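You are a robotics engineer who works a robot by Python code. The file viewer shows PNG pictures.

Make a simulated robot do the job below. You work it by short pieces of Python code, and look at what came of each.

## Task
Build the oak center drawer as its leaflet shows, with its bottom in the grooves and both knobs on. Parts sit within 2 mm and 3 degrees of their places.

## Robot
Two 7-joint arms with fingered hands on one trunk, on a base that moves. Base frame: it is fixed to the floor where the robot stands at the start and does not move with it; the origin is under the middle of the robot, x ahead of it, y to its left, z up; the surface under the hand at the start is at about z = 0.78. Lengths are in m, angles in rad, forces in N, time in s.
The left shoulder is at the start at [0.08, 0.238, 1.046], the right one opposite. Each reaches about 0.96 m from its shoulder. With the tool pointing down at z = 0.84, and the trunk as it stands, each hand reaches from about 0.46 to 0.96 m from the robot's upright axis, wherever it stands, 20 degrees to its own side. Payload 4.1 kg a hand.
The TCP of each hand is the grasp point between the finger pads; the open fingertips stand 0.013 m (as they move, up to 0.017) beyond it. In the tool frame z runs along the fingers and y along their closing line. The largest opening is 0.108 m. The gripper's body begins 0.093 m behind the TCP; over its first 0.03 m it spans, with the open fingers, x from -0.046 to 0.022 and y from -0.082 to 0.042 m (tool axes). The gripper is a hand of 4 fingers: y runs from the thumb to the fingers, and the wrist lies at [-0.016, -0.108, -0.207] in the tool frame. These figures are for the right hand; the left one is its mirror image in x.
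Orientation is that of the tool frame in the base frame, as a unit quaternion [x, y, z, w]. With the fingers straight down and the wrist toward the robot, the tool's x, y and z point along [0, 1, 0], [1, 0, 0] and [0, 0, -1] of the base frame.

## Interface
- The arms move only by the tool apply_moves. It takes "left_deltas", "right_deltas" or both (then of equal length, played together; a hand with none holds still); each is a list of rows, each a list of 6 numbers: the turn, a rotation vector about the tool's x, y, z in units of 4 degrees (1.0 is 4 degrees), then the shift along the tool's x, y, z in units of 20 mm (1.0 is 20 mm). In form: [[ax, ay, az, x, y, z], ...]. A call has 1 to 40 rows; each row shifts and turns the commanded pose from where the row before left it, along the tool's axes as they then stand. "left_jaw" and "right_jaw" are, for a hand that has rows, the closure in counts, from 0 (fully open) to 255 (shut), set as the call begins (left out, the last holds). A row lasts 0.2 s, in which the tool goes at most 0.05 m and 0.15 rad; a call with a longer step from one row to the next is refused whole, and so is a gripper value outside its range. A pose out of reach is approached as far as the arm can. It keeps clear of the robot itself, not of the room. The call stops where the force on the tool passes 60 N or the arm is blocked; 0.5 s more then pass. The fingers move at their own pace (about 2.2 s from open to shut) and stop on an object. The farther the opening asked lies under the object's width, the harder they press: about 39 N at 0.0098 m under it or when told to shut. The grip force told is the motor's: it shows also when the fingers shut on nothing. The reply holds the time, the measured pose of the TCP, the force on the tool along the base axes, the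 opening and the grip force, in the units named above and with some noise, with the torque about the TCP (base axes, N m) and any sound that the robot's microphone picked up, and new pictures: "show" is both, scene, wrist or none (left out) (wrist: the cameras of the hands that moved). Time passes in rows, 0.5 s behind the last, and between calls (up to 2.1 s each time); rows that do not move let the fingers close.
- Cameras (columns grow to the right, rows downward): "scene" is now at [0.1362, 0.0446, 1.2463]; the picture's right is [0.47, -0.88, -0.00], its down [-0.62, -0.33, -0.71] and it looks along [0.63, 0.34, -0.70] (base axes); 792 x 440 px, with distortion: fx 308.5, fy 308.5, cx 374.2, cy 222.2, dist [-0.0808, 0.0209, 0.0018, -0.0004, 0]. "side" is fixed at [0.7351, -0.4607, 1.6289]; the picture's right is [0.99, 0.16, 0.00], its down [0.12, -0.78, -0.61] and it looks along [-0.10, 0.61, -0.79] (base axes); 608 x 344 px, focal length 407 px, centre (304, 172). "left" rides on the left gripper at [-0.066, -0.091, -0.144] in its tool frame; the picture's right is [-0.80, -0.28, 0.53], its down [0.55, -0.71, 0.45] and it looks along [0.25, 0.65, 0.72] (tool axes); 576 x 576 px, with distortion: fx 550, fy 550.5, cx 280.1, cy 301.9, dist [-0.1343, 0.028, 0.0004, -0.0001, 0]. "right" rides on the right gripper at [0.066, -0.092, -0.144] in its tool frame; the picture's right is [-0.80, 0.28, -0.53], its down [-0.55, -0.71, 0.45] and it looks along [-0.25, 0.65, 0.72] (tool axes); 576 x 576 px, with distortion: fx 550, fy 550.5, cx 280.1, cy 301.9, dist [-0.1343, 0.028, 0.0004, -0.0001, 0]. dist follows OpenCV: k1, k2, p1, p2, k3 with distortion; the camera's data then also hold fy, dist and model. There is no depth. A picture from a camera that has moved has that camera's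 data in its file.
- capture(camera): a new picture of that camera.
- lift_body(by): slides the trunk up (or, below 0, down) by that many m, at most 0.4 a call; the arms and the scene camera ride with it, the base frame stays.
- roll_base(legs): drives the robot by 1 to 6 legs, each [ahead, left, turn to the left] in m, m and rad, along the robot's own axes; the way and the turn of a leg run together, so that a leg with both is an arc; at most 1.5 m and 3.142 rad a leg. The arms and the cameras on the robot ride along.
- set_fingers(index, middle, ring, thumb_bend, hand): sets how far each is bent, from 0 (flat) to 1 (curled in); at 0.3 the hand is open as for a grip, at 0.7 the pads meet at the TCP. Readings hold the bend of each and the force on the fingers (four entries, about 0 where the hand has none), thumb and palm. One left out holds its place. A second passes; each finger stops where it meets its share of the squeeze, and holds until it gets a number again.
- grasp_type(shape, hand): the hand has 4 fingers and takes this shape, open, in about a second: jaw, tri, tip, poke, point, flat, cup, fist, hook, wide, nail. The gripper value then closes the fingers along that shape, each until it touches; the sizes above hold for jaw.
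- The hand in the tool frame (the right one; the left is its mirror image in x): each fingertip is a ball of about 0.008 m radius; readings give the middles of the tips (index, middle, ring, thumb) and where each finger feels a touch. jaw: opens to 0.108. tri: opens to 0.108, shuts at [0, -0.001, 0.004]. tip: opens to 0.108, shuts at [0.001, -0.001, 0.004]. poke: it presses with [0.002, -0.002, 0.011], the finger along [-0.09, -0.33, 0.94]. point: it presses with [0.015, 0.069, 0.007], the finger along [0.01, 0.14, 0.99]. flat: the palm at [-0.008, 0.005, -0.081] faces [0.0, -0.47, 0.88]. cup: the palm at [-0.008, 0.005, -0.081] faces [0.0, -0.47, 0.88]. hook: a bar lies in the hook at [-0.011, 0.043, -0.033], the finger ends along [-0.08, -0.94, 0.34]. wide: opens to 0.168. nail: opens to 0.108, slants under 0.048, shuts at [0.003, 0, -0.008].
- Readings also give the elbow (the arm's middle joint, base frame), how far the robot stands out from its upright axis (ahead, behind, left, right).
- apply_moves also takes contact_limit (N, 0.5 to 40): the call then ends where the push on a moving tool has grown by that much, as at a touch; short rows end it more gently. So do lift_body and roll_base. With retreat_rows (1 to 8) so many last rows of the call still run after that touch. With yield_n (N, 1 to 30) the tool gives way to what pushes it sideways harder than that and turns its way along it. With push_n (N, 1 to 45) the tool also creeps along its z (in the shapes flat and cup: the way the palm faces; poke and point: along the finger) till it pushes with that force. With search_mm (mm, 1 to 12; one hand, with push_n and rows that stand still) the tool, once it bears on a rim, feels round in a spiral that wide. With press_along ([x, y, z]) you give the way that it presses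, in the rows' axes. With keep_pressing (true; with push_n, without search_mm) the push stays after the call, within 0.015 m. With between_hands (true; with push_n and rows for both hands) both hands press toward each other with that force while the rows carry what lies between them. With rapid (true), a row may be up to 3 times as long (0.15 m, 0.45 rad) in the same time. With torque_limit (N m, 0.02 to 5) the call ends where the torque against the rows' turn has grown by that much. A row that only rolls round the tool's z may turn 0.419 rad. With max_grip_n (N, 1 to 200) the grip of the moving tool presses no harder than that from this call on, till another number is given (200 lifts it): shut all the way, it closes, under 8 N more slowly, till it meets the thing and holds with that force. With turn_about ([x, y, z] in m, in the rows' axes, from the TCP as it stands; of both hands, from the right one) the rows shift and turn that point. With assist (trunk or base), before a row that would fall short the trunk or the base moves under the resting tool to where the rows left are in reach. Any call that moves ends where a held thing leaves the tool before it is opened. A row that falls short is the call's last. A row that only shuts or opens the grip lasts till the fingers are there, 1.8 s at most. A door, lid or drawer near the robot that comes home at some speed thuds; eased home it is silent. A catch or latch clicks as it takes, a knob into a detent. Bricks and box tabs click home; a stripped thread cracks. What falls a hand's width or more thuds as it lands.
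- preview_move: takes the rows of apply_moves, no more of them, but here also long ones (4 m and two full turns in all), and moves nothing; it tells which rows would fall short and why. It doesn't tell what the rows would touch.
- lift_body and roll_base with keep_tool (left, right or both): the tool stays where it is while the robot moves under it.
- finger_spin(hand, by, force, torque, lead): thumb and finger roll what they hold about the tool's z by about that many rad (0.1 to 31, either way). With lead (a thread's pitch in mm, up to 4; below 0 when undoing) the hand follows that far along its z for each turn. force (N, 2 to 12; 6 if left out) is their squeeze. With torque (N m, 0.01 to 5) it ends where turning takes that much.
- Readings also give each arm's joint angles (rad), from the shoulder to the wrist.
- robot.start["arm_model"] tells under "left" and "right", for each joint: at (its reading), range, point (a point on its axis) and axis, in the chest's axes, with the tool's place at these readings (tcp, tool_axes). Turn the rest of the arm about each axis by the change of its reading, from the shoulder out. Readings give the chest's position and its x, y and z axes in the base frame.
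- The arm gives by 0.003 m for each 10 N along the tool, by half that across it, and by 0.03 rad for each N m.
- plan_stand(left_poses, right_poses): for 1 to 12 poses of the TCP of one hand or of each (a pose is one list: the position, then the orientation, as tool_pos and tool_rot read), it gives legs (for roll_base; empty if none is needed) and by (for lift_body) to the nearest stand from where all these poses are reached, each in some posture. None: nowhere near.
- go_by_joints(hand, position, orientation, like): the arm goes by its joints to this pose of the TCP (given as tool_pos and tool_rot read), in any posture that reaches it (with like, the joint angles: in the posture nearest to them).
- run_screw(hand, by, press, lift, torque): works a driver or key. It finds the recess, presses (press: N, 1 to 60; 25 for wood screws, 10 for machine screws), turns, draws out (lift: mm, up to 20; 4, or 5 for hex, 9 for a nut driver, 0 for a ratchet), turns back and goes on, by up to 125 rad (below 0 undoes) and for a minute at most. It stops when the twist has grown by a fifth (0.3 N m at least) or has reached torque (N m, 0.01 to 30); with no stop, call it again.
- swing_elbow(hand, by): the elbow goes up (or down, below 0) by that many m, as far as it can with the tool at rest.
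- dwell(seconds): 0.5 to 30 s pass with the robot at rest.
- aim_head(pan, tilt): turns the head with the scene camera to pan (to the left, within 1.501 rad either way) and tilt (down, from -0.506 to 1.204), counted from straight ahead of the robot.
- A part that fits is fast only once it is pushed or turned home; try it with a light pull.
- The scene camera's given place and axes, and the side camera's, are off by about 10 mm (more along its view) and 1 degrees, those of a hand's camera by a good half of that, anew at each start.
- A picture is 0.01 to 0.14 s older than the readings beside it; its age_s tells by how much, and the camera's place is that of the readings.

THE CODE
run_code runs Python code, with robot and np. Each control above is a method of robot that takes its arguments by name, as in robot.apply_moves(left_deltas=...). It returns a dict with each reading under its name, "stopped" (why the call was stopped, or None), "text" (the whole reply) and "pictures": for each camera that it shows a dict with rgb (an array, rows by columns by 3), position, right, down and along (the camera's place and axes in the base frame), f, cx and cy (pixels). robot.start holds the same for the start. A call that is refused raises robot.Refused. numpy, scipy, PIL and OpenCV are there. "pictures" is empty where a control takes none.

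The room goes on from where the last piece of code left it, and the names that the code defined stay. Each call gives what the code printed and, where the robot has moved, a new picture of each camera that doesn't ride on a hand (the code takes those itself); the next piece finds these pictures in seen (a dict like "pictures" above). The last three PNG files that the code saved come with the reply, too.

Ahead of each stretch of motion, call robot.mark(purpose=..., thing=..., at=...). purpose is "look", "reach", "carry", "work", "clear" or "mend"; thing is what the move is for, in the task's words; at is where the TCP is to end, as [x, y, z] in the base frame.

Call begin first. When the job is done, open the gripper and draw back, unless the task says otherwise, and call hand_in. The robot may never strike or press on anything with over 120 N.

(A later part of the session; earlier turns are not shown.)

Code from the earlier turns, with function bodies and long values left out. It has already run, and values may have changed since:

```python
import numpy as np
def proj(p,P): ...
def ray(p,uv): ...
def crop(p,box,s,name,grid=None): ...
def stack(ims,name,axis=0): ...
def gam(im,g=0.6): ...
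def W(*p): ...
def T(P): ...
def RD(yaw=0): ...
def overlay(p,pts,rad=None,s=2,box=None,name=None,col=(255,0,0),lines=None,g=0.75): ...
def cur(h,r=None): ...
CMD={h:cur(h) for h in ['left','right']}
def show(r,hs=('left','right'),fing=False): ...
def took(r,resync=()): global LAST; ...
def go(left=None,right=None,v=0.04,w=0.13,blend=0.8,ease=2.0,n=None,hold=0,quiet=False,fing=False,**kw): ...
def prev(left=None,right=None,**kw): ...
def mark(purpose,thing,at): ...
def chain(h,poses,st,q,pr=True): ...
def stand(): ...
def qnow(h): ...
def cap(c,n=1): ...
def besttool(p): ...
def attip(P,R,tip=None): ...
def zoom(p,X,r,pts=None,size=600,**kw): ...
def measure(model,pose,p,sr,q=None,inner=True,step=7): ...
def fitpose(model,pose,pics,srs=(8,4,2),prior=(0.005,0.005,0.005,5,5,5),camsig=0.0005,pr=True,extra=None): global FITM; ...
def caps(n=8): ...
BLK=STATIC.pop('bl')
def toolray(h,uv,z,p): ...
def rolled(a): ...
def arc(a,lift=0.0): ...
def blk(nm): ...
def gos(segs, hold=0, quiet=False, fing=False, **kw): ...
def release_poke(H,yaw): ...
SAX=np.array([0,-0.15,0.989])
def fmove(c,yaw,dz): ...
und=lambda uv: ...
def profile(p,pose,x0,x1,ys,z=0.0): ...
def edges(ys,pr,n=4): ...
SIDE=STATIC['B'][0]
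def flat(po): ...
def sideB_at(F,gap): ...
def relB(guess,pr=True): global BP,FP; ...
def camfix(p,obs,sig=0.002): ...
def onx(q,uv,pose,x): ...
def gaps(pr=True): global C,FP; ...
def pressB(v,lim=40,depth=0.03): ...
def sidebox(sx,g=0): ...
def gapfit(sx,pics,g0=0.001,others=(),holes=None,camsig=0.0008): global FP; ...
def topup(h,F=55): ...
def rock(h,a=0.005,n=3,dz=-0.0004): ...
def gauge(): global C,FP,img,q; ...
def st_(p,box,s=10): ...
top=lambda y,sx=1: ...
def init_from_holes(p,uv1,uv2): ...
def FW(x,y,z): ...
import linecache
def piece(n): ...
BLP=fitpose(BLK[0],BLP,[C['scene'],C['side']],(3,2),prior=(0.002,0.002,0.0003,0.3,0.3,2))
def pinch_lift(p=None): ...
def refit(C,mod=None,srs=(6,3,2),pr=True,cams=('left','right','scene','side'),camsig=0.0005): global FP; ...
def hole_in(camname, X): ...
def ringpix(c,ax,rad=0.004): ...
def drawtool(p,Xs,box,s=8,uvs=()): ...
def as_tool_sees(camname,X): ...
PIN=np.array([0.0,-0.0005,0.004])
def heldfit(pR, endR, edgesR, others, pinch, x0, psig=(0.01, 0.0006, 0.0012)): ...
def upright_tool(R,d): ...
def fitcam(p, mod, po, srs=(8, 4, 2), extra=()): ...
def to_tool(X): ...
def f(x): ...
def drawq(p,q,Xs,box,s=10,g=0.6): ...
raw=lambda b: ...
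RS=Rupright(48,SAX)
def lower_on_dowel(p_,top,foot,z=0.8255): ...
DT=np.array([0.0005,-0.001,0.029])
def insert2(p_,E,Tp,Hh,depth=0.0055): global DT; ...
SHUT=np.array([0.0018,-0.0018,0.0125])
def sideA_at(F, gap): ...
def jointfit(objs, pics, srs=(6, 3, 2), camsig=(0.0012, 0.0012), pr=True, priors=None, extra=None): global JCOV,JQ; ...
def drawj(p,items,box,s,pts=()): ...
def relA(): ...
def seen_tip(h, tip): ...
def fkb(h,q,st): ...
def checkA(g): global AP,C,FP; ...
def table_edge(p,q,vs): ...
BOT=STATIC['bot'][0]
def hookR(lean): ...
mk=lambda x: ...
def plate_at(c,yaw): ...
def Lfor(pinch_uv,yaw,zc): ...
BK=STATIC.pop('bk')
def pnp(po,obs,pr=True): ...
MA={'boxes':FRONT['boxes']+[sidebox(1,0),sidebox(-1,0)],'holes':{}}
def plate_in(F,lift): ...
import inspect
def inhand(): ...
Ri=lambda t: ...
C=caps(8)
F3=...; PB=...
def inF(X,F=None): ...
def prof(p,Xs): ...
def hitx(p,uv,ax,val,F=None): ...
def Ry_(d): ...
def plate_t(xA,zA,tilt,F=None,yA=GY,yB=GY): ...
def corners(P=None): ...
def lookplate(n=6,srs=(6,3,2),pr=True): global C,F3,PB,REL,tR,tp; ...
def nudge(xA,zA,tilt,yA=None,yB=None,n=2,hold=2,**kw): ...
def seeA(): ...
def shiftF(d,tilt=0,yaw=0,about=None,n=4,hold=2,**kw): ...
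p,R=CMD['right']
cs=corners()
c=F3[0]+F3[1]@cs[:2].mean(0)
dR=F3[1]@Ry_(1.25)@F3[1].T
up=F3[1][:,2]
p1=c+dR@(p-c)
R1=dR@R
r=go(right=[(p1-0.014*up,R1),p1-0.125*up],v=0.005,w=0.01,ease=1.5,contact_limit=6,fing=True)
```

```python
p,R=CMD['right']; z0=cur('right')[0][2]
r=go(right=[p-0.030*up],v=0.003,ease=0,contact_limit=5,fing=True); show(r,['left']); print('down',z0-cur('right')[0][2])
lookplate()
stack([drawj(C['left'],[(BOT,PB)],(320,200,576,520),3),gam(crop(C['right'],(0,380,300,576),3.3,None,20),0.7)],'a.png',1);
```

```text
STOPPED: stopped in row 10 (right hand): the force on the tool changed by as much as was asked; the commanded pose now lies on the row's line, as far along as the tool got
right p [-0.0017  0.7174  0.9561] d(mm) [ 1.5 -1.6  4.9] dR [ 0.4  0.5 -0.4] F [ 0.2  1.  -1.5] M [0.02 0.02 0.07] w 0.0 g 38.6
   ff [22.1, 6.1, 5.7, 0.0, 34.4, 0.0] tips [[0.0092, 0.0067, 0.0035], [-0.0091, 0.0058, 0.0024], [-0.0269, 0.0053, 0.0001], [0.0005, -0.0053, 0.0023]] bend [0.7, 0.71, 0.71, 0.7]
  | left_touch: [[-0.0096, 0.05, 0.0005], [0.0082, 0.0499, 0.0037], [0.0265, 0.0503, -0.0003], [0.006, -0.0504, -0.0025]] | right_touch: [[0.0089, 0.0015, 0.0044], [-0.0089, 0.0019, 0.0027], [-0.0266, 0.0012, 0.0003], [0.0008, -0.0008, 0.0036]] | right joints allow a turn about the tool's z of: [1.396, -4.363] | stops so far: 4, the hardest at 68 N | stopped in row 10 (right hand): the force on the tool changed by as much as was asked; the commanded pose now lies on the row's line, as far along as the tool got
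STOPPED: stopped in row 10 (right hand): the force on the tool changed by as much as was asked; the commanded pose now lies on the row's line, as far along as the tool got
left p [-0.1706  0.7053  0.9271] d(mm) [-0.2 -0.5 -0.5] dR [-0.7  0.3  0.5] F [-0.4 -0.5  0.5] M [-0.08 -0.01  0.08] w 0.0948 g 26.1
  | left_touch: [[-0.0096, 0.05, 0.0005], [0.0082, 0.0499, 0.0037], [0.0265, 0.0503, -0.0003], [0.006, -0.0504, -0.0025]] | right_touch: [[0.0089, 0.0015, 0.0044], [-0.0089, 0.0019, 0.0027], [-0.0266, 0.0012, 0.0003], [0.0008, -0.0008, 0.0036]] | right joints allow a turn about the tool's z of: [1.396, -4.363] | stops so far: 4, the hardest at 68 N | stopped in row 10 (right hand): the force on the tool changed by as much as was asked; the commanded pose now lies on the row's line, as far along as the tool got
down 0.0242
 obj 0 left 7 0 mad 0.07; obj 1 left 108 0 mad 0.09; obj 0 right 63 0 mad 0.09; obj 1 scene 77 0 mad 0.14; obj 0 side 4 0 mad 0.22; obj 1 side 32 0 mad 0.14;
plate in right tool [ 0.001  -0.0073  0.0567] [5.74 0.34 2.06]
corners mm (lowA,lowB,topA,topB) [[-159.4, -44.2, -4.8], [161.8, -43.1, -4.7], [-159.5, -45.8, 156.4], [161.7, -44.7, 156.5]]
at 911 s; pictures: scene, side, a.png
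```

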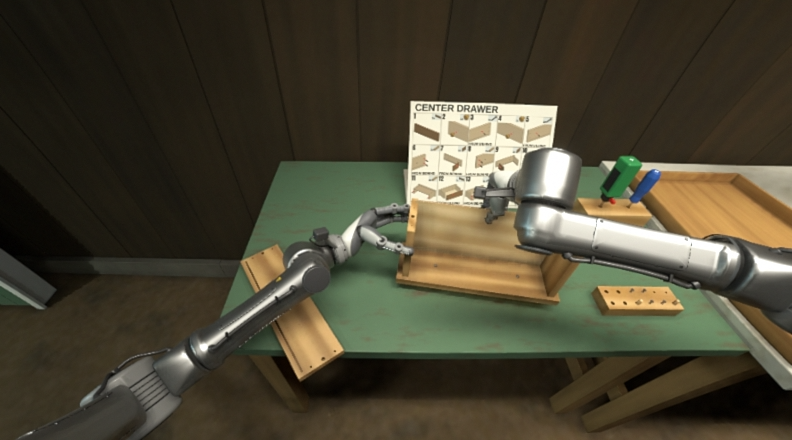

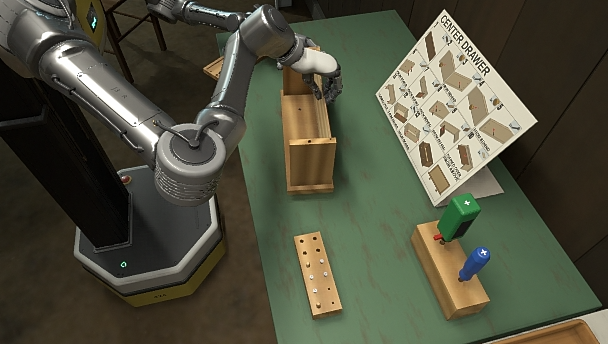

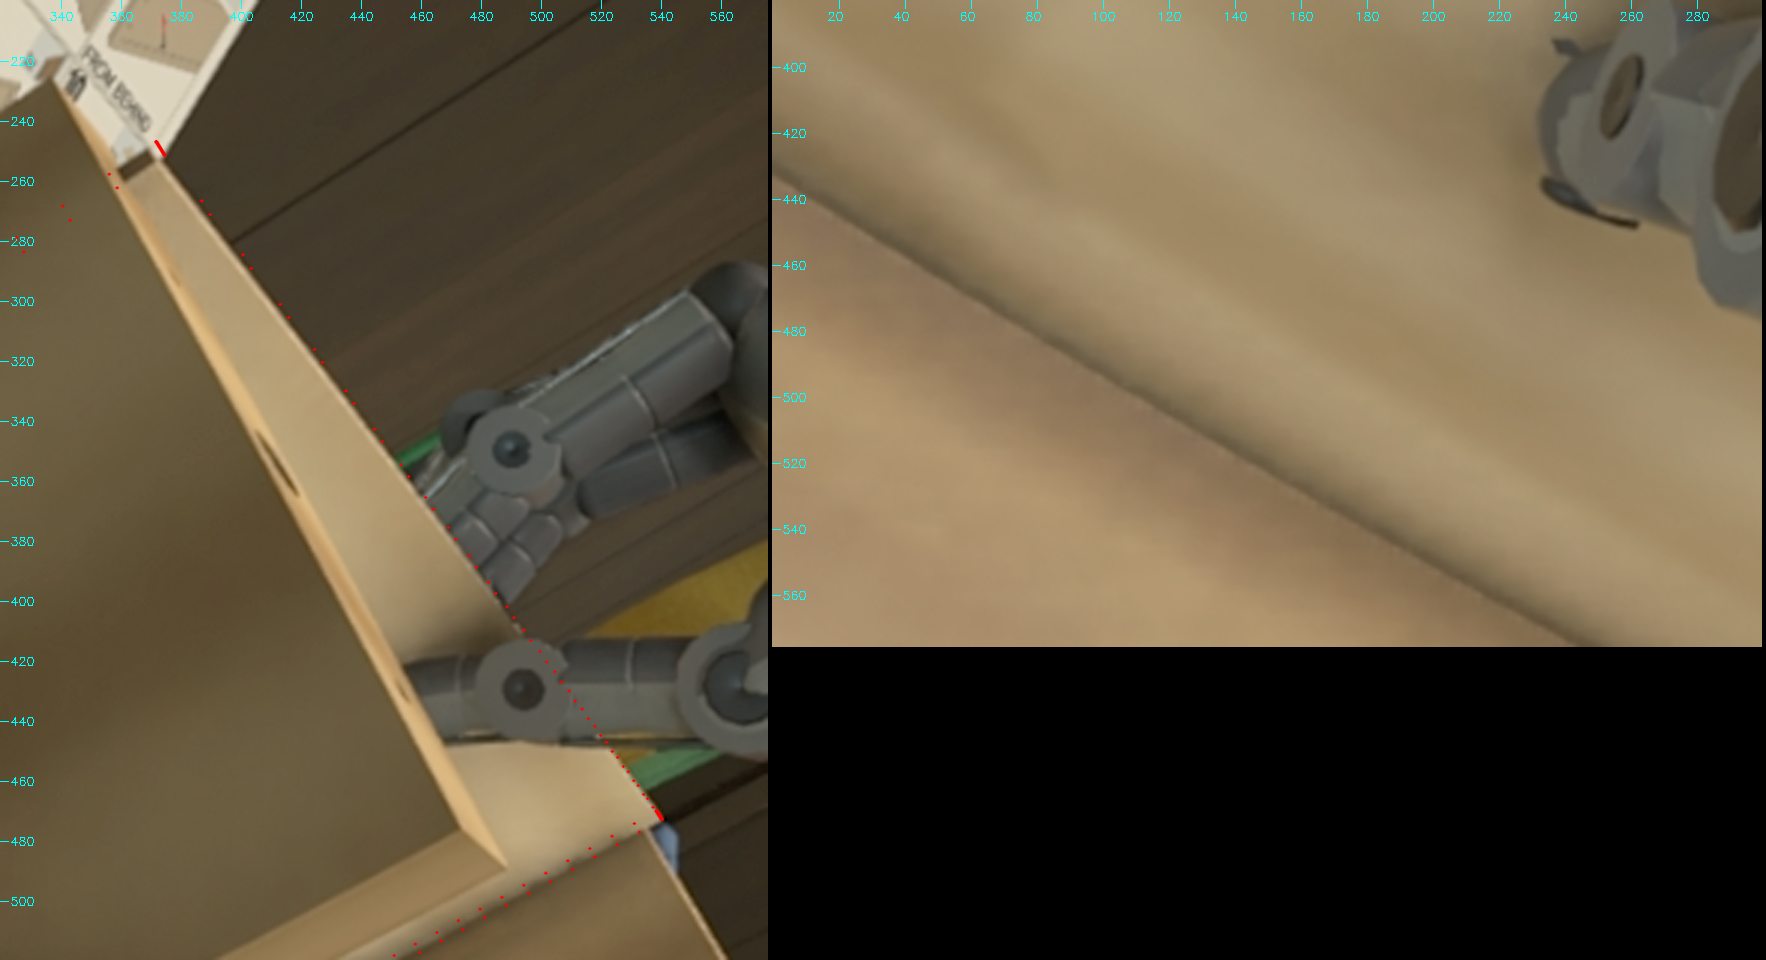

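```python
print('B corner top',hitx(C['left'],(372.3,252.5),1,-0.0436),'A corner',hitx(C['left'],(540.3,473),1,-0.0436))
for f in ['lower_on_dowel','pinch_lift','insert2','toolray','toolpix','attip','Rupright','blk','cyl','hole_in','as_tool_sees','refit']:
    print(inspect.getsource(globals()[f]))
print(PIN,DT,SHUT,SAX)
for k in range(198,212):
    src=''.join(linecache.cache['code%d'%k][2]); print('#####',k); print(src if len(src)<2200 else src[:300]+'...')
```

```text
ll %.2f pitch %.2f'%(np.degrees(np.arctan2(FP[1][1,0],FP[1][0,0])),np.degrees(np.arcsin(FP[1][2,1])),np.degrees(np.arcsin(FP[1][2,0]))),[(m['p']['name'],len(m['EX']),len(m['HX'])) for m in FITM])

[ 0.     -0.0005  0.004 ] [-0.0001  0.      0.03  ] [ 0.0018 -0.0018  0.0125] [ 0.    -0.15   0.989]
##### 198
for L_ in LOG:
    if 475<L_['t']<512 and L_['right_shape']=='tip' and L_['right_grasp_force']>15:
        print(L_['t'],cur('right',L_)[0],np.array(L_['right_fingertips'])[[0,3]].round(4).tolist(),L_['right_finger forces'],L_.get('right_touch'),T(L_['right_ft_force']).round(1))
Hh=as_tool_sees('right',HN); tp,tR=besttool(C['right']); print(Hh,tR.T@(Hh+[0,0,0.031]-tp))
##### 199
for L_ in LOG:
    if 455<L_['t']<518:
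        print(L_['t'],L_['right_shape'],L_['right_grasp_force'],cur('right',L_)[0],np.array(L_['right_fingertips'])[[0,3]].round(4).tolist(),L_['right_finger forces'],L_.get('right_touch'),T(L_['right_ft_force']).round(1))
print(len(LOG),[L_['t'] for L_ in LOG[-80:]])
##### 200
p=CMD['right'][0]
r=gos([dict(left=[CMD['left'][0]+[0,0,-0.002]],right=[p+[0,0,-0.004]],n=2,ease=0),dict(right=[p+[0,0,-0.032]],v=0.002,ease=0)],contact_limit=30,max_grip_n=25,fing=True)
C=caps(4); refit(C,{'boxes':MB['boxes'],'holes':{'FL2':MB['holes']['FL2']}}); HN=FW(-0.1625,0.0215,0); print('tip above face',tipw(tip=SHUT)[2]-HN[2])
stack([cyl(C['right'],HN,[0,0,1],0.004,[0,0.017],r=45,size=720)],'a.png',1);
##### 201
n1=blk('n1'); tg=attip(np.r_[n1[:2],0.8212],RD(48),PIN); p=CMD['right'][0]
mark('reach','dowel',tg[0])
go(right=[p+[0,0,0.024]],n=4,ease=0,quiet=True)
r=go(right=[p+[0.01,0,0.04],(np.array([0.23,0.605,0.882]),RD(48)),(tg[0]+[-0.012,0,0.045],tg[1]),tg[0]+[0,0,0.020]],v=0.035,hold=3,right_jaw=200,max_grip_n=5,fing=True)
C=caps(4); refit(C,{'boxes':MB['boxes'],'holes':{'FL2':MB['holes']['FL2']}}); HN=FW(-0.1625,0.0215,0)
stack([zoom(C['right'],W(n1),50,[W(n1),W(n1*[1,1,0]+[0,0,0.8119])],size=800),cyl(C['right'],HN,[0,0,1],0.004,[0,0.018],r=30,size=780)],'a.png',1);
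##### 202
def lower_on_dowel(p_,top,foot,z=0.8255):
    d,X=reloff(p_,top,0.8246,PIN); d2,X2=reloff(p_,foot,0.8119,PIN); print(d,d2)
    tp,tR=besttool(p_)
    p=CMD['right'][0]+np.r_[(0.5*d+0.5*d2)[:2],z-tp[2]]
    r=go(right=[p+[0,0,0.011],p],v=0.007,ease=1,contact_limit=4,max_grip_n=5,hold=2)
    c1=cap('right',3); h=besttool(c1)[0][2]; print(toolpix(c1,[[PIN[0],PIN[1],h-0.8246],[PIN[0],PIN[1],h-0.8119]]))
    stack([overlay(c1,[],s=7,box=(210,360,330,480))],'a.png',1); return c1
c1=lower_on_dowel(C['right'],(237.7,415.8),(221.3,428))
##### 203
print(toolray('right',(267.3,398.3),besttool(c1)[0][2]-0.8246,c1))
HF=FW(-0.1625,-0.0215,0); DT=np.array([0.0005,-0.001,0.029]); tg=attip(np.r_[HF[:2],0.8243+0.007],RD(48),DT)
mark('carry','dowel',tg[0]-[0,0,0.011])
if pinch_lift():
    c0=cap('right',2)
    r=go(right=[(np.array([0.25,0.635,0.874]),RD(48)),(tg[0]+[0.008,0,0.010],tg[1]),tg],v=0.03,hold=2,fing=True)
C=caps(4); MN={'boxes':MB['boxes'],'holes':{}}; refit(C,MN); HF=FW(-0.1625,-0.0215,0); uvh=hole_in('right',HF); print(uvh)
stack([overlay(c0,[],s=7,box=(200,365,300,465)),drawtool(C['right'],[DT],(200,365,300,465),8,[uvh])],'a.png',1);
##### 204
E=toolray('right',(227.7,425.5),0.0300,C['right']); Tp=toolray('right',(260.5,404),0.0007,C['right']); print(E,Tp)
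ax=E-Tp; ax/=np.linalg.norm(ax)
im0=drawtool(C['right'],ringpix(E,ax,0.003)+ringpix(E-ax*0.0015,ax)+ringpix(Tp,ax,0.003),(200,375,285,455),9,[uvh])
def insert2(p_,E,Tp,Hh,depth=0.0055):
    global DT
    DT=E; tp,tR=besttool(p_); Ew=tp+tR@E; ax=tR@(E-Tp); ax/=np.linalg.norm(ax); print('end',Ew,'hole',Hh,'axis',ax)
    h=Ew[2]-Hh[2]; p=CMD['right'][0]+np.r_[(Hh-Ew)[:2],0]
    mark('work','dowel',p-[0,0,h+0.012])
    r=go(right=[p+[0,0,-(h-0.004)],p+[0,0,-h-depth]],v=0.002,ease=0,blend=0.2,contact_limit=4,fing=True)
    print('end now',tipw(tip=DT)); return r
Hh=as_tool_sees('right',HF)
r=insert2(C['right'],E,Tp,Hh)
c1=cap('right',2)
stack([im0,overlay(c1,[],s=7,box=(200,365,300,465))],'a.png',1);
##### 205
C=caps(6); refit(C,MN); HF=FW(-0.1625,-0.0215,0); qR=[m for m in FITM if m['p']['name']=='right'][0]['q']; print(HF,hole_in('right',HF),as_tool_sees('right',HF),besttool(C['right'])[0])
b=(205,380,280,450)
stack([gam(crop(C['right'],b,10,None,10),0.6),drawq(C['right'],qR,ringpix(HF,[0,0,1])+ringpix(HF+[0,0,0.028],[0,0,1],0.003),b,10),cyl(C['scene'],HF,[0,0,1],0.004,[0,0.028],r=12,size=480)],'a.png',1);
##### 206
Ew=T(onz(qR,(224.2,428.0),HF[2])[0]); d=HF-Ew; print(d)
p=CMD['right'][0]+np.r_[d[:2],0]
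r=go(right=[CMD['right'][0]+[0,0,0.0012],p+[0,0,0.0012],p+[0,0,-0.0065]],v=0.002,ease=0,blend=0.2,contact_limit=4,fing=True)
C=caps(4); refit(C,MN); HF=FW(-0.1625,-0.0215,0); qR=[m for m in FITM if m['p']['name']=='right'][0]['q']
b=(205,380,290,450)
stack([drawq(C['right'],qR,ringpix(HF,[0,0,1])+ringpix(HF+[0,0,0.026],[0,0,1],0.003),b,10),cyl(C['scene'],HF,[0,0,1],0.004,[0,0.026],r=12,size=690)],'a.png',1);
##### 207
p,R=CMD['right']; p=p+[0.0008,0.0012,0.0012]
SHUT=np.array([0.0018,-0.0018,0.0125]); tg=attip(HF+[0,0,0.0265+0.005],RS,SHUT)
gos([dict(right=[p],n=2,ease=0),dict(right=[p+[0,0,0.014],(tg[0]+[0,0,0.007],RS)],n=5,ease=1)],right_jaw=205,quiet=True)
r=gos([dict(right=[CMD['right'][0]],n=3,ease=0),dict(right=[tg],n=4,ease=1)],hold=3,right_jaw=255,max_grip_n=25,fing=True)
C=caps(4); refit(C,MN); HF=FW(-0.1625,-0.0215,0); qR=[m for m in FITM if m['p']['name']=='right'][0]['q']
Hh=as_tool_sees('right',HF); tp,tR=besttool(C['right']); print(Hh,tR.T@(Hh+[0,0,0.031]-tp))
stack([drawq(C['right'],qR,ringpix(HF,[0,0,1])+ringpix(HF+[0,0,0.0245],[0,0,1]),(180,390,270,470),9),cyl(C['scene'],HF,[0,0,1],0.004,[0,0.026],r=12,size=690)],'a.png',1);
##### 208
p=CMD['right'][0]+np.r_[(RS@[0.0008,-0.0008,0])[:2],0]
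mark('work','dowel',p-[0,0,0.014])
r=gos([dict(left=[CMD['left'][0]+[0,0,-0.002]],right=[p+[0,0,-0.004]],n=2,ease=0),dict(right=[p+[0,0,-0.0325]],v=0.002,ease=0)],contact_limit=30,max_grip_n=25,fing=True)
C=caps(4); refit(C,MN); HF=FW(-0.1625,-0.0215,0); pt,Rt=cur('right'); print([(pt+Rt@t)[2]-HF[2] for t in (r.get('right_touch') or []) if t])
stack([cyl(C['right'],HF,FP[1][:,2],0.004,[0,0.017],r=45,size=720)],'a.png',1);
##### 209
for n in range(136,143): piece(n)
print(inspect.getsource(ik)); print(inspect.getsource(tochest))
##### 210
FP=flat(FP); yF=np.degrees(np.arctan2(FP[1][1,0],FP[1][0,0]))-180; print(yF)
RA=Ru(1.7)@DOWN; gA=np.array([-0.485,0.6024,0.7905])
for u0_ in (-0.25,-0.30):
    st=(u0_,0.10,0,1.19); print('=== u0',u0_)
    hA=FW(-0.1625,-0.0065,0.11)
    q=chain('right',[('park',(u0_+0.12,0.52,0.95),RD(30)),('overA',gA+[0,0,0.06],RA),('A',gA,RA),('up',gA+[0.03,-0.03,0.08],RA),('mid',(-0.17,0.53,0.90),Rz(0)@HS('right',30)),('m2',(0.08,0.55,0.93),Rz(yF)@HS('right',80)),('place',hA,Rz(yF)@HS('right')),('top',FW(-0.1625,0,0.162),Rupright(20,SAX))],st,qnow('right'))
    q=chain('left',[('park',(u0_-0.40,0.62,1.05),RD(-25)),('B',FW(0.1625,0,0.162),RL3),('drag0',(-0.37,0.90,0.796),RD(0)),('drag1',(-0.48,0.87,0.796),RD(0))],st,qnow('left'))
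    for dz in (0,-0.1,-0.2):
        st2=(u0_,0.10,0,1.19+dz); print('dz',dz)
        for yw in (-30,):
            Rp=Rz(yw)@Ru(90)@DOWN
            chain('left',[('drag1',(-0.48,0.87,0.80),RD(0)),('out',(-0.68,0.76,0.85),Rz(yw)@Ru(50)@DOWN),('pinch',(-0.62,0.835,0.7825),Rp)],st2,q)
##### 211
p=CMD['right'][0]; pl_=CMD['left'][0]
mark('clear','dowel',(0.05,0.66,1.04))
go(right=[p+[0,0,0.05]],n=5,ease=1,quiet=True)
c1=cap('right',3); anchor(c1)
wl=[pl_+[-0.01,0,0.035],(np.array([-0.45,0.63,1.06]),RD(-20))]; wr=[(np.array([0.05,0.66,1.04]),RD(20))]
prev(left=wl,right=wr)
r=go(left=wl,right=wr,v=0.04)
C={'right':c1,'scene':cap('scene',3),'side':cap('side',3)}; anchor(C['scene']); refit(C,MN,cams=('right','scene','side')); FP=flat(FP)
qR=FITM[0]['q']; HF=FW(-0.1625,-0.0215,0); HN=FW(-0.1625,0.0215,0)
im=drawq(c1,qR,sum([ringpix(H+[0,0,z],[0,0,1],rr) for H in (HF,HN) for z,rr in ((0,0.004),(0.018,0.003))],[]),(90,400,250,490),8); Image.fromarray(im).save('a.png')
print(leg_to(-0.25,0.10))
at 911 s; pictures: none, as the robot has not moved
```

```python
print('B corner top',hitx(C['left'],(372.3,252.5),1,-0.0436),'A corner',hitx(C['left'],(540.3,473),1,-0.0436))
print(BLP, BLK['holes'] if 'holes' in BLK else None, list(SIDE['holes'].items()), list(BK[0]['holes'].items()), BK[0]['boxes'])
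```

```text
B corner top [ 0.1616 -0.0436  0.1556] A corner [-0.1574 -0.0436  0.1564]
(array([0.3704, 0.6081, 0.8118]), array([[ 0.9998,  0.0184, -0.0009],
       [-0.0184,  0.9998, -0.0002],
       [ 0.0009,  0.0003,  1.    ]])) None [] [('bk_dL', (array([-0.1627,  0.0059, -0.    ]), array([0., 0., 1.]), 0.004)), ('bk_dR', (array([ 0.1623,  0.0072, -0.    ]), array([0., 0., 1.]), 0.004)), ('bk_sRf', (array([ 0.1624,  0.0341, -0.0001]), array([0., 0., 1.]), 0.0022)), ('bk_sRn', (array([ 0.1623, -0.02  , -0.    ]), array([0., 0., 1.]), 0.0022)), ('bk_sLf', (array([-0.1627,  0.0333, -0.    ]), array([0., 0., 1.]), 0.0022)), ('bk_sLn', (array([-0.1626, -0.0208, -0.    ]), array([0., 0., 1.]), 0.0022))] [((np.float64(-0.16999115910229404), np.float64(-0.05022974649186662), np.float64(-0.01436252265200666)), (np.float64(0.16999115910229404), np.float64(0.05022974649186662), 0))]
at 911 s; pictures: none, as the robot has not moved
```

```python
FP=F3
MA['holes']={'TB':(np.array([0.1625,0.0003,0.1505]),np.array([0,0,1.]),0.004),'TA':(np.array([-0.1625,0.0003,0.1505]),np.array([0,0,1.]),0.004)}
PLB=((-0.1606,-0.0466,-0.0055),(0.1606,-0.0436,0.1557))
MA2={'boxes':MA['boxes']+[PLB],'holes':MA['holes']}
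for nm in('scene','side'):
    m=measure(MA,F3,C[nm],2,JQ[nm])
    for X,u in zip(m['HX'],m['HU']): print(nm,X,hitx(C[nm],u,2,0.1505))
print('left B hole',hitx(C['left'],(411.8,354),0,0.1625),'pilots',hitx(C['left'],(453.6,429.3),0,0.1625),hitx(C['left'],(377.5,290),0,0.1625))
n2=blk('n2'); n5=blk('n5'); p,R=CMD['right']
tg=attip(np.r_[n2[:2],0.8212],RD(48),PIN); tg5=attip(np.r_[n5[:2],0.8212],RD(48),PIN)
HB=FW(0.1625,0.0003,0.1505); HA=FW(-0.1625,0.0003,0.1505); DT=np.array([0.0005,-0.001,0.030])
tB=attip(HB+[0,0,0.007],RD(48),DT); tA=attip(HA+[0,0,0.007],RD(48),DT)
w1=[p+[0,0,0.055],(np.array([0.19,0.63,1.03]),RD(30)),(np.array([0.30,0.60,0.97]),RD(48)),(tg[0]+[-0.008,0,0.05],tg[1]),tg[0]+[0,0,0.020]]
prev(right=w1+[tg[0],np.array([0.30,0.6,1.02]),np.array([0.15,0.62,1.04]),tB,attip(HB+[0,0,0.01],RS,SHUT)])
prev(right=w1+[tg5[0],np.array([0.30,0.6,1.02]),tA,attip(HA+[0,0,0.01],RS,SHUT)])
chain('right',[('now',p,R),('m',)+w1[1],('n2',)+tg,('n5',)+tg5,('A',)+tA,('B',)+tB,('Bp',)+attip(HB+[0,0,0.01],RS,SHUT)],stand(),qnow('right'));
```

```text
side [-0.1625  0.0003  0.1505] [-0.1695  0.      0.1505]
left B hole [0.1625 0.0006 0.1505] pilots [0.1625 0.0276 0.1507] [ 0.1625 -0.0273  0.1509]
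35 rows: every row is in reach
right fingertips at the last pose, as now bent (base frame): [[0.571, 0.441, 0.993], [0.588, 0.435, 0.994], [0.605, 0.429, 0.997], [0.575, 0.427, 0.993]]
29 rows: every row is in reach
right fingertips at the last pose, as now bent (base frame): [[0.649, 0.125, 0.995], [0.666, 0.12, 0.996], [0.683, 0.113, 0.999], [0.652, 0.111, 0.995]]
  now          [ 0.22  1.76 -0.76  2.45  0.45 -1.14  1.84] err 0.0002 0.0002 elbow [0.28 0.45 1.28]
  m            [ 0.91  2.41 -1.79  2.05 -0.22  0.36  1.77] err 0.0001 0.0002 elbow [0.27 0.26 1.42]
  n2           [ 0.38  1.89 -1.94  1.52  0.78  0.85  0.47] err 0.0000 0.0001 elbow [0.29 0.41 1.31]
  n5           [-0.11  1.73 -1.53  1.05  0.71  1.13  0.64] err 0.0000 0.0000 elbow [0.3  0.4  1.25]
  A            [ 0.14  2.38 -1.24  2.14  0.64  0.47  0.85] err 0.0000 0.0000 elbow [0.21 0.36 1.47]
  B            [-0.8   2.37  0.3   2.27  0.5  -0.24  1.55] err 0.0001 0.0001 elbow [0.15 0.5  1.43]
  Bp           [-0.96  2.28  0.36  2.18 -0.21 -0.23  2.11] err 0.0002 0.0002 elbow [0.18 0.5  1.4 ]
at 911 s; pictures: scene, side
```

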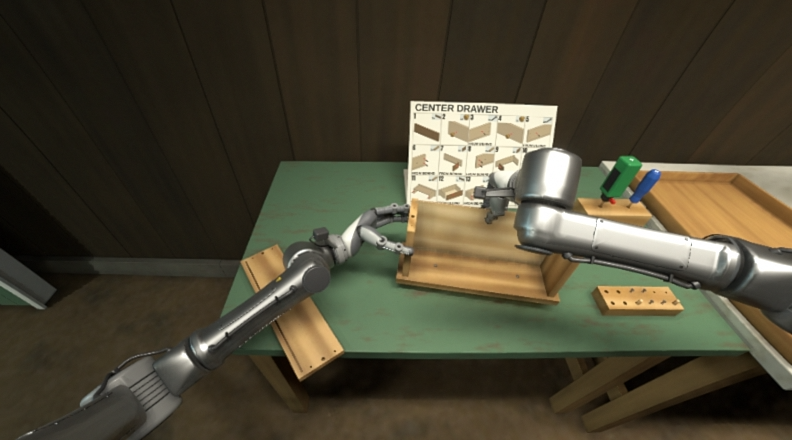

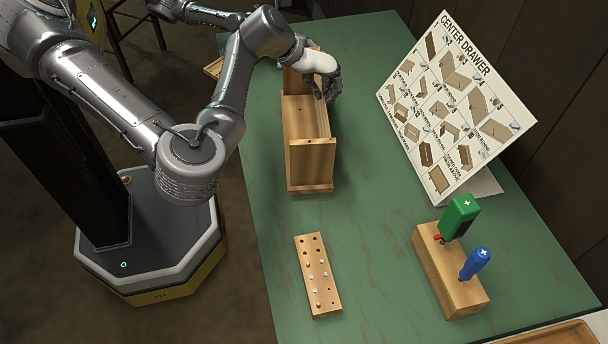

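```python
p,R=CMD['right']
mark('clear','bottom',p+[0,0,0.06])
r=gos([dict(right=[p],n=2,ease=0),dict(right=[p+[0,0,0.03],p+[0.01,-0.005,0.062]],v=0.016,ease=1.5)],right_jaw=190,quiet=True)
took(robot.grasp_type(shape='tip',hand='right'))
w1=[(np.array([0.19,0.63,1.03]),RD(30)),(np.array([0.30,0.60,0.97]),RD(48)),(tg[0]+[-0.008,0,0.05],tg[1]),tg[0]+[0,0,0.020]]
pv=prev(right=w1,v=0.035)
if 'every row' in pv['text']:
    mark('reach','dowel',tg[0])
    r=go(right=w1,v=0.035,hold=3,right_jaw=200,max_grip_n=5,fing=True); print(r['right_joint angles'])
C=caps(4); refit(C,MA2)
stack([zoom(C['right'],W(n2),50,[W(n2),W(n2*[1,1,0]+[0,0,0.8119])],size=800),gam(crop(C['left'],(320,200,576,520),2.5,None,20),0.7)],'a.png',1);
```

```text
16 rows: every row is in reach
right fingertips at the last pose, as now bent (base frame): [[0.705, -0.034, 0.843], [0.694, -0.097, 0.895], [0.709, -0.107, 0.901], [0.673, -0.151, 0.846]]
right p [0.3555 0.5929 0.8476] d(mm) [ 0.6 -1.1  2.4] dR [-0.2 -0.3 -0. ] F [-0.2  0.4  0.7] M [-0.    0.02 -0.03] w 0.0222 g 0.1
   ff [0.0, 0.1, 0.0, 0.1, 0.1, 0.0] tips [[0.0, 0.0193, 0.0036], [-0.0092, -0.004, -0.0507], [-0.0263, -0.0079, -0.0599], [-0.0013, -0.0212, 0.0038]] bend [0.61, 0.93, 0.95, 0.62]
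  | left_mean force: [0.17, -0.3, 0.15] | left_touch: [[-0.0107, 0.0497, -0.0002], [0.0087, 0.0504, 0.0041], [0.0261, 0.0494, 0.0011], [0.0061, -0.0507, -0.0026]] | right_mean force: [0.3, -0.19, 0.05] | right joints allow a turn about the tool's z of: [0.349, -2.443] | stops so far: 4, the hardest at 68 N
[0.475, 1.632, -0.927, 1.534, 2.37, -0.756, -1.241]
FP [-0.0089  0.6717  0.8239] yaw 170.60 roll 0.46 pitch -0.04 [('left', 113, 0), ('right', 89, 0), ('scene', 89, 1), ('side', 39, 1)]
at 919 s; pictures: scene, side, a.png
```

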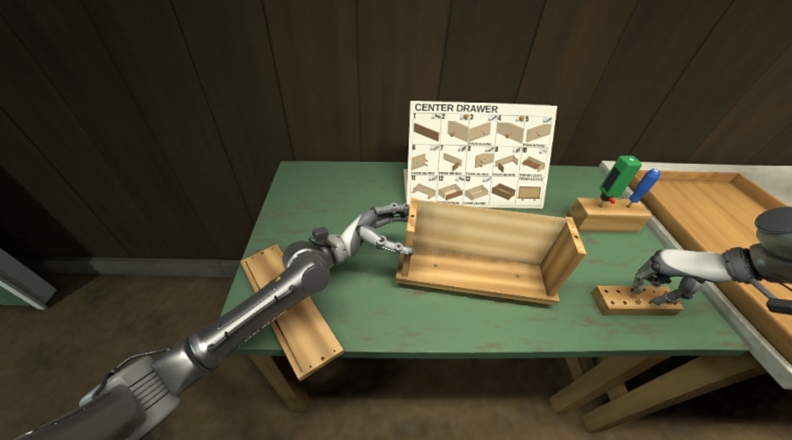

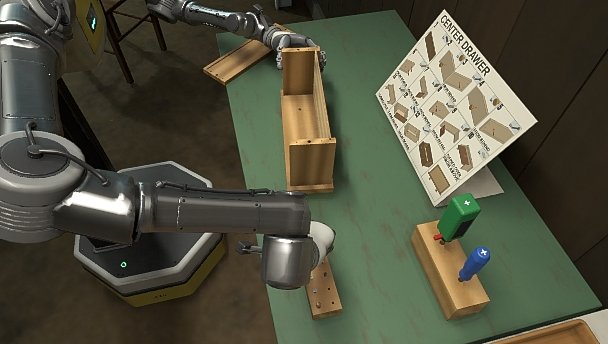

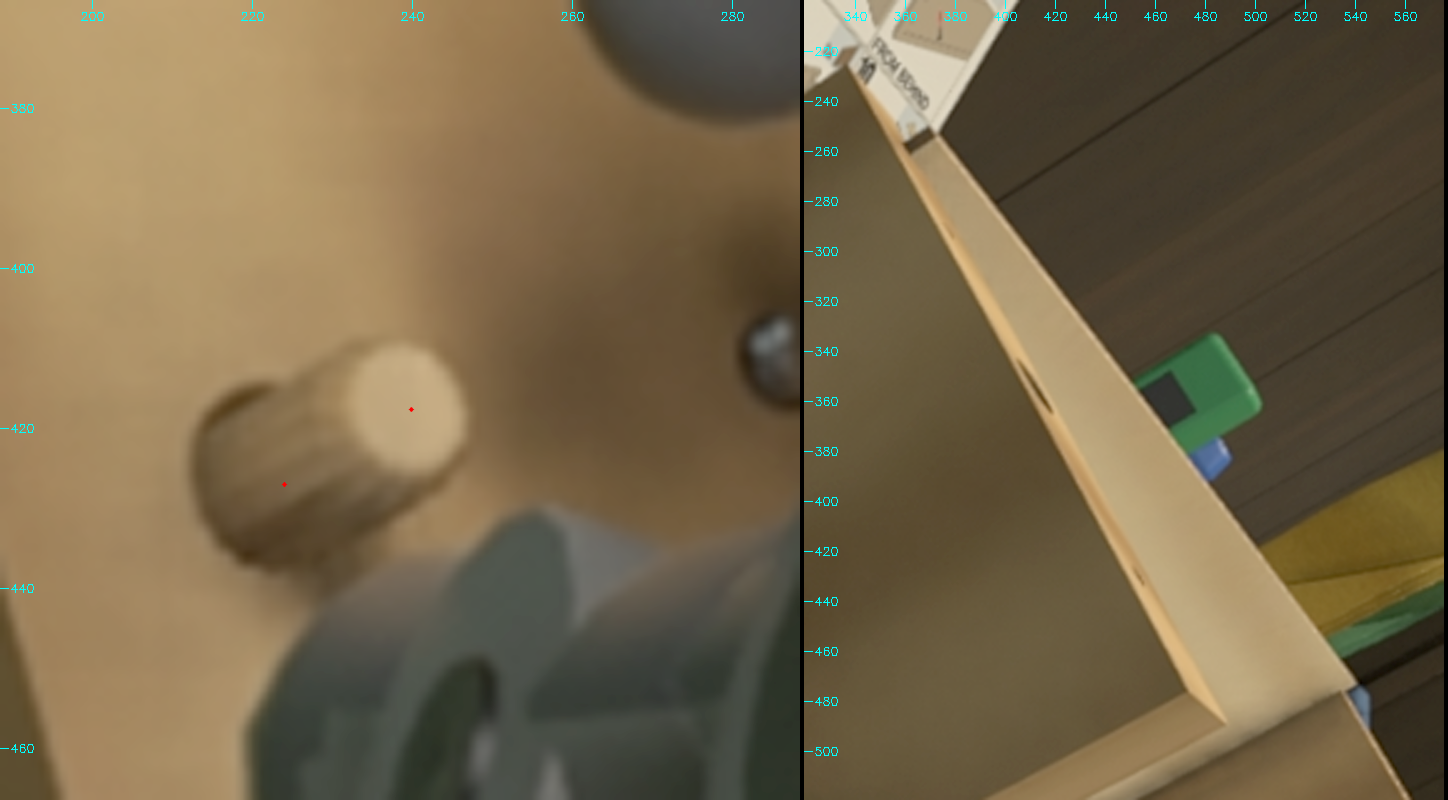

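```python
c1=lower_on_dowel(C['right'],(239.6,417.3),(222.8,427.2))
```

```text
[-0.001   0.0021 -0.0193] [-0.0009  0.0017 -0.032 ]
right p [0.3544 0.5943 0.8243] d(mm) [ 0.5 -1.6  1.5] dR [-0.2 -0.3 -0. ] F [-0.2 -1.   3.5] M [ 0.04  0.06 -0.01] w 0.0214 g 0.1
  | left_mean force: [0.32, -0.1, 0.33] | left_touch: [[-0.0094, 0.0496, -0.0001], [0.0092, 0.0496, 0.004], [0.0274, 0.0503, 0.0], [0.0055, -0.0502, -0.0029]] | right_mean force: [0.09, -0.04, 1.79] | right_touch: [[0.0039, 0.0196, 0.0128], -, -, -] | right joints allow a turn about the tool's z of: [0.349, -2.443] | stops so far: 4, the hardest at 68 N
[[268.6422 401.6191]
 [249.58   413.0289]]
at 922 s; pictures: scene, side, a.png
```

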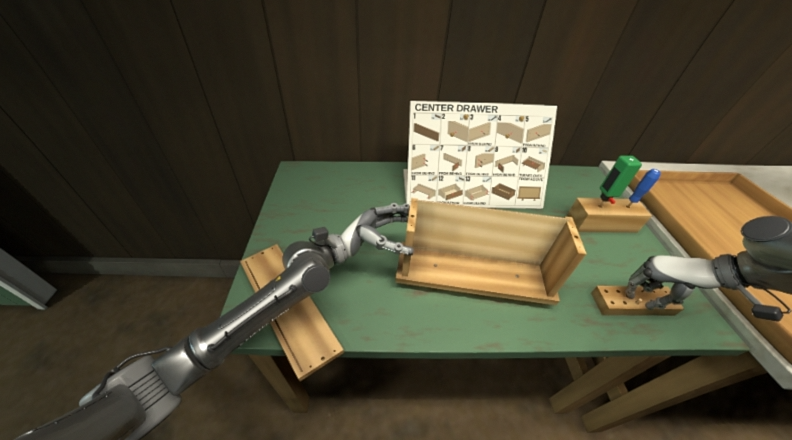

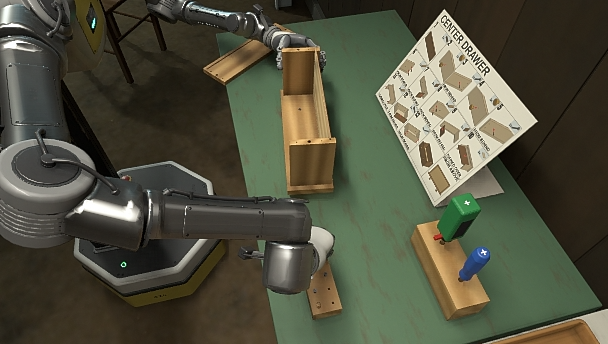

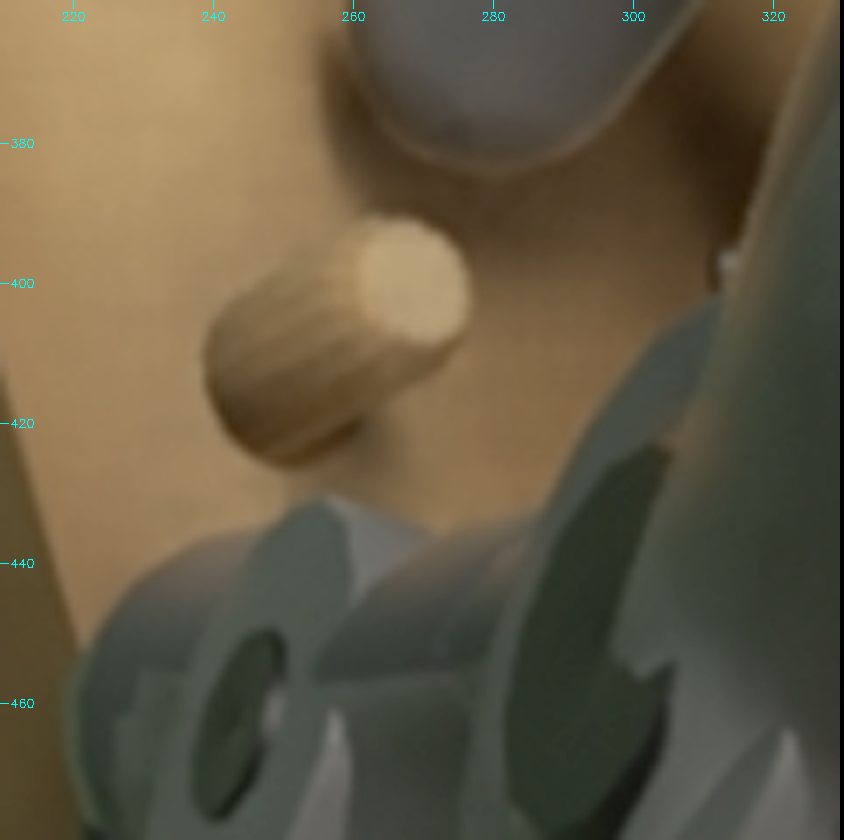

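```python
h=besttool(c1)[0][2]; e1=toolray('right',(268.6,399.3),h-0.8246,c1); e2=toolray('right',(250.5,413.2),h-0.8119,c1); print(h,e1,e2)
p,R=CMD['right']; d=R@np.r_[(0.6*e1+0.4*e2-PIN)[:2],0]; print(d)
HB=FW(0.1625,0.0003,0.1505); tB=attip(HB+[0,0,0.008],RD(48),DT)
mark('carry','dowel',tB[0]-[0,0,0.012])
if pinch_lift(p+0.8*d+[0,0,0.0009]):
    c0=cap('right',2)
    w2=[(np.array([0.325,0.60,0.95]),RD(48)),np.array([0.25,0.615,1.04]),np.array([-0.06,0.675,1.04]),(tB[0]+[0.012,-0.003,0.012],tB[1]),tB]
    pv=prev(right=w2,v=0.035)
    if 'every row' in pv['text']: r=go(right=w2,v=0.035,hold=3,fing=True); print(r['right_joint angles'])
C=caps(4); refit(C,MA2); HB=FW(0.1625,0.0003,0.1505); uvh=hole_in('right',HB); print(uvh)
stack([overlay(c0,[],s=6,box=(200,365,300,465)),drawtool(C['right'],[DT],(200,365,300,465),7,[uvh]),gam(crop(C['left'],(390,280,530,400),5,None,20),0.7)],'a.png',1);
```

```text
0.8248790639961415 [0.0003 0.0002 0.0003] [-0.0003 -0.0004  0.013 ]
[-0.0004  0.0003  0.    ]
[6.1, 0.0, 0.0, 0.0, 6.0, 0.1] [[0.0009, 0.0054, 0.0043], None, None, [0.0009, -0.0023, 0.0036]]
[5.5, 0.1, 0.1, 0.0, 5.4, 0.0] [[0.0014, 0.0038, 0.0041], None, None, [0.0008, -0.003, 0.0038]] [[0.0006, 0.0098, 0.0051], [-0.0085, -0.002, -0.0613], [-0.0266, -0.0054, -0.069], [0.0008, -0.0095, 0.003]]
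21 rows: every row is in reach
right fingertips at the last pose, as now bent (base frame): [[0.578, 0.443, 1.006], [0.584, 0.429, 1.072], [0.599, 0.419, 1.081], [0.572, 0.424, 1.008]]
right p [-0.1694  0.6984  1.012 ] d(mm) [ 0.2 -1.8 -0.3] dR [-0.  -0.3 -0. ] F [0.4 1.2 0.1] M [-0.03 -0.02  0.  ] w 0.0011 g 6.0
   ff [5.8, 0.1, 0.0, 0.0, 5.9, 0.0] tips [[0.0006, 0.0098, 0.0051], [-0.0085, -0.002, -0.0613], [-0.0266, -0.0054, -0.069], [0.0011, -0.0099, 0.0037]] bend [0.67, 0.99, 1.0, 0.7]
  | left_mean force: [0.27, -1.1, 0.48] | left_touch: [[-0.0097, 0.0505, -0.0008], [0.0094, 0.0495, 0.0043], [0.0257, 0.0489, -0.0001], [0.0059, -0.0501, -0.0029]] | right_mean force: [-0.11, -0.01, 0.02] | right_touch: [[0.0005, 0.0042, 0.0044], -, -, [0.0009, -0.0046, 0.0038]] | right joints allow a turn about the tool's z of: [2.269, -3.491] | stops so far: 4, the hardest at 68 N
[1.108, 0.937, -1.028, 2.164, 1.079, -1.145, 0.621]
FP [-0.0087  0.6717  0.8241] yaw 170.65 roll 0.42 pitch -0.08 [('left', 98, 0), ('right', 105, 1), ('scene', 88, 0), ('side', 40, 1)]
[219.4141 434.2838]
at 931 s; pictures: scene, side
```

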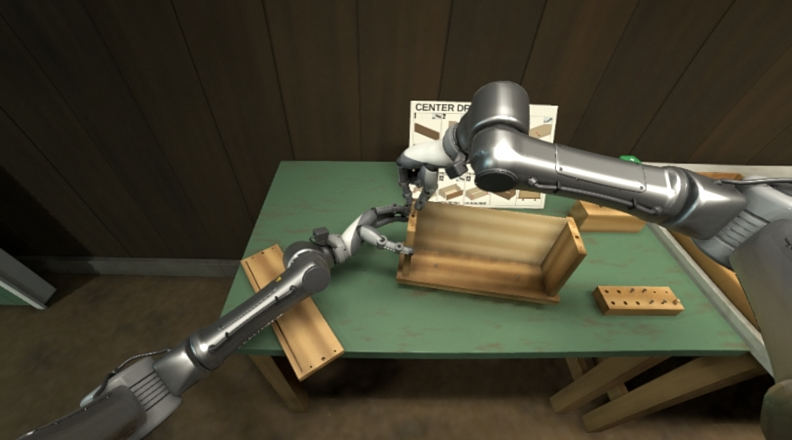

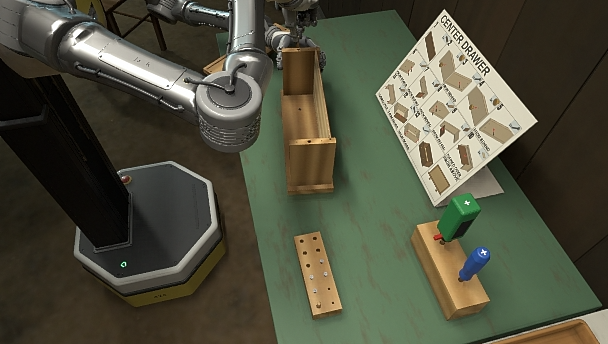

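```python
stack([drawtool(C['right'],[DT],(195,375,285,465),9,[uvh]),gam(crop(C['left'],(390,280,530,400),7,None,10),0.7)],'a.png',1);
```

```text
at 931 s; pictures: a.png
```

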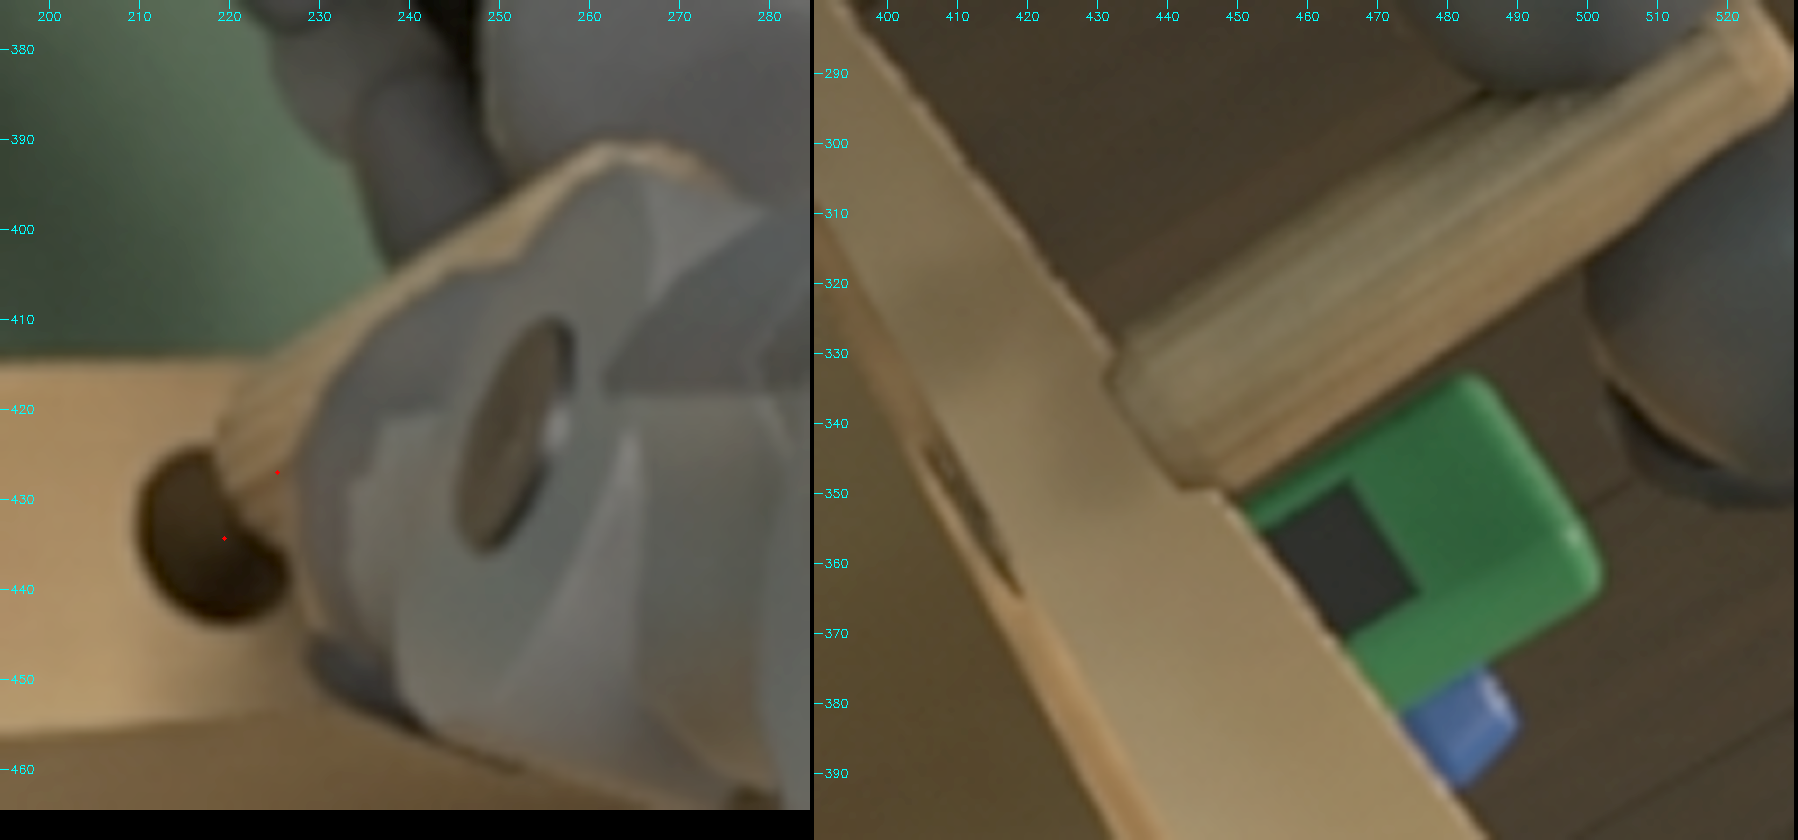

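```python
Q={m['p']['name']:m['q'] for m in FITM}
def tri(obs):
    A=np.zeros((3,3)); b=np.zeros(3)
    for q,uv in obs:
        d=T(ray(q,np.array(uv,float))[0]); d/=np.linalg.norm(d); o=T(q['position']); M=np.eye(3)-np.outer(d,d); A+=M; b+=M@o
    X=np.linalg.solve(A,b); return X,[np.round(proj(q,W(X))[0]-uv,1) for q,uv in obs]
Hh,e=tri([(Q['left'],(411.9,354)),(Q['right'],(218.9,434.2))]); print(Hh,e,HB)
Ew,e=tri([(Q['left'],(436.5,341.8)),(Q['right'],(227.0,425.5))]); print(Ew,e,Ew-Hh)
Tw,e=tri([(Q['left'],(526,284)),(Q['right'],(265,399.5))]); print(Tw,e,Tw-Ew)
```

```text
[-0.1692  0.6986  0.9744] [array([-0. , -0.2]), array([-0.1,  0.1])] [-0.1691  0.6989  0.9744]
[-0.1702  0.6978  0.9827] [array([-0. , -1.3]), array([-0.9,  0.6])] [-0.0011 -0.0009  0.0083]
[-0.1712  0.6973  1.0123] [array([-0.1,  1.2]), array([ 0.8, -0.7])] [-0.001  -0.0005  0.0296]
at 931 s; pictures: none, as the robot has not moved
```

```python
p=CMD['right'][0]+[0.0011,0.0006,0]; z0=cur('right')[0][2]
mark('work','dowel',p-[0,0,0.026])
r=go(right=[p+[0,0,-0.004],p+[0,0,-0.0083-0.0055]],v=0.002,ease=0,blend=0.2,contact_limit=4,fing=True); print('down',z0-cur('right')[0][2])
C=caps(3)
stack([drawtool(C['right'],[],(195,375,285,465),9,[]),gam(crop(C['left'],(390,280,530,400),7,None,10),0.7)],'a.png',1);
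```

```text
right p [-0.1688  0.7003  1.0009] d(mm) [-0.3 -0.5  2.4] dR [-0.  -0.3 -0. ] F [-0.4 -0.2  3.2] M [-0.03 -0.01  0.03] w 0.0022 g 5.3
   ff [6.1, 0.0, 0.0, 0.0, 6.3, 0.0] tips [[0.0009, 0.009, 0.0041], [-0.0085, -0.002, -0.0613], [-0.0266, -0.0054, -0.069], [0.0011, -0.0099, 0.003]] bend [0.68, 0.99, 1.0, 0.7]
  | left_touch: [[-0.0099, 0.0497, 0.0003], [0.0088, 0.0505, 0.0035], [0.0257, 0.0491, 0.0009], [0.0068, -0.0491, -0.0028]] | right_touch: [[0.0004, 0.0044, 0.0049], -, -, [0.0012, -0.0039, 0.0016]] | right joints allow a turn about the tool's z of: [2.269, -3.491] | stops so far: 4, the hardest at 68 N
down 0.01110000000000011
Traceback (most recent call last):
  File "code278", line 5, in <module>
    stack([drawtool(C['right'],[],(195,375,285,465),9,[]),gam(crop(C['left'],(390,280,530,400),7,None,10),0.7)],'a.png',1);
           ~~~~~~~~^^^^^^^^^^^^^^^^^^^^^^^^^^^^^^^^^^^^^^
  File "code182", line 15, in drawtool
    for uv in list(toolpix(p,Xs))+list(uvs): cv2.circle(im,(int((uv[0]-box[0]+.5)*s),int((uv[1]-box[1]+.5)*s)),2,(255,0,0),-1)
                   ~~~~~~~^^^^^^
  File "code114", line 4, in toolpix
    q=corr(p,CAL[p['name']]); tp,tR=besttool(p); return proj(q,W(tp+np.array(X)@tR.T))
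                                                                    ~~~~~~~~~~~^~~~~
ValueError: matmul: Input operand 1 has a mismatch in its core dimension 0, with gufunc signature (n?,k),(k,m?)->(n?,m?) (size 3 is different from 0)
at 933 s; pictures: scene, side
```

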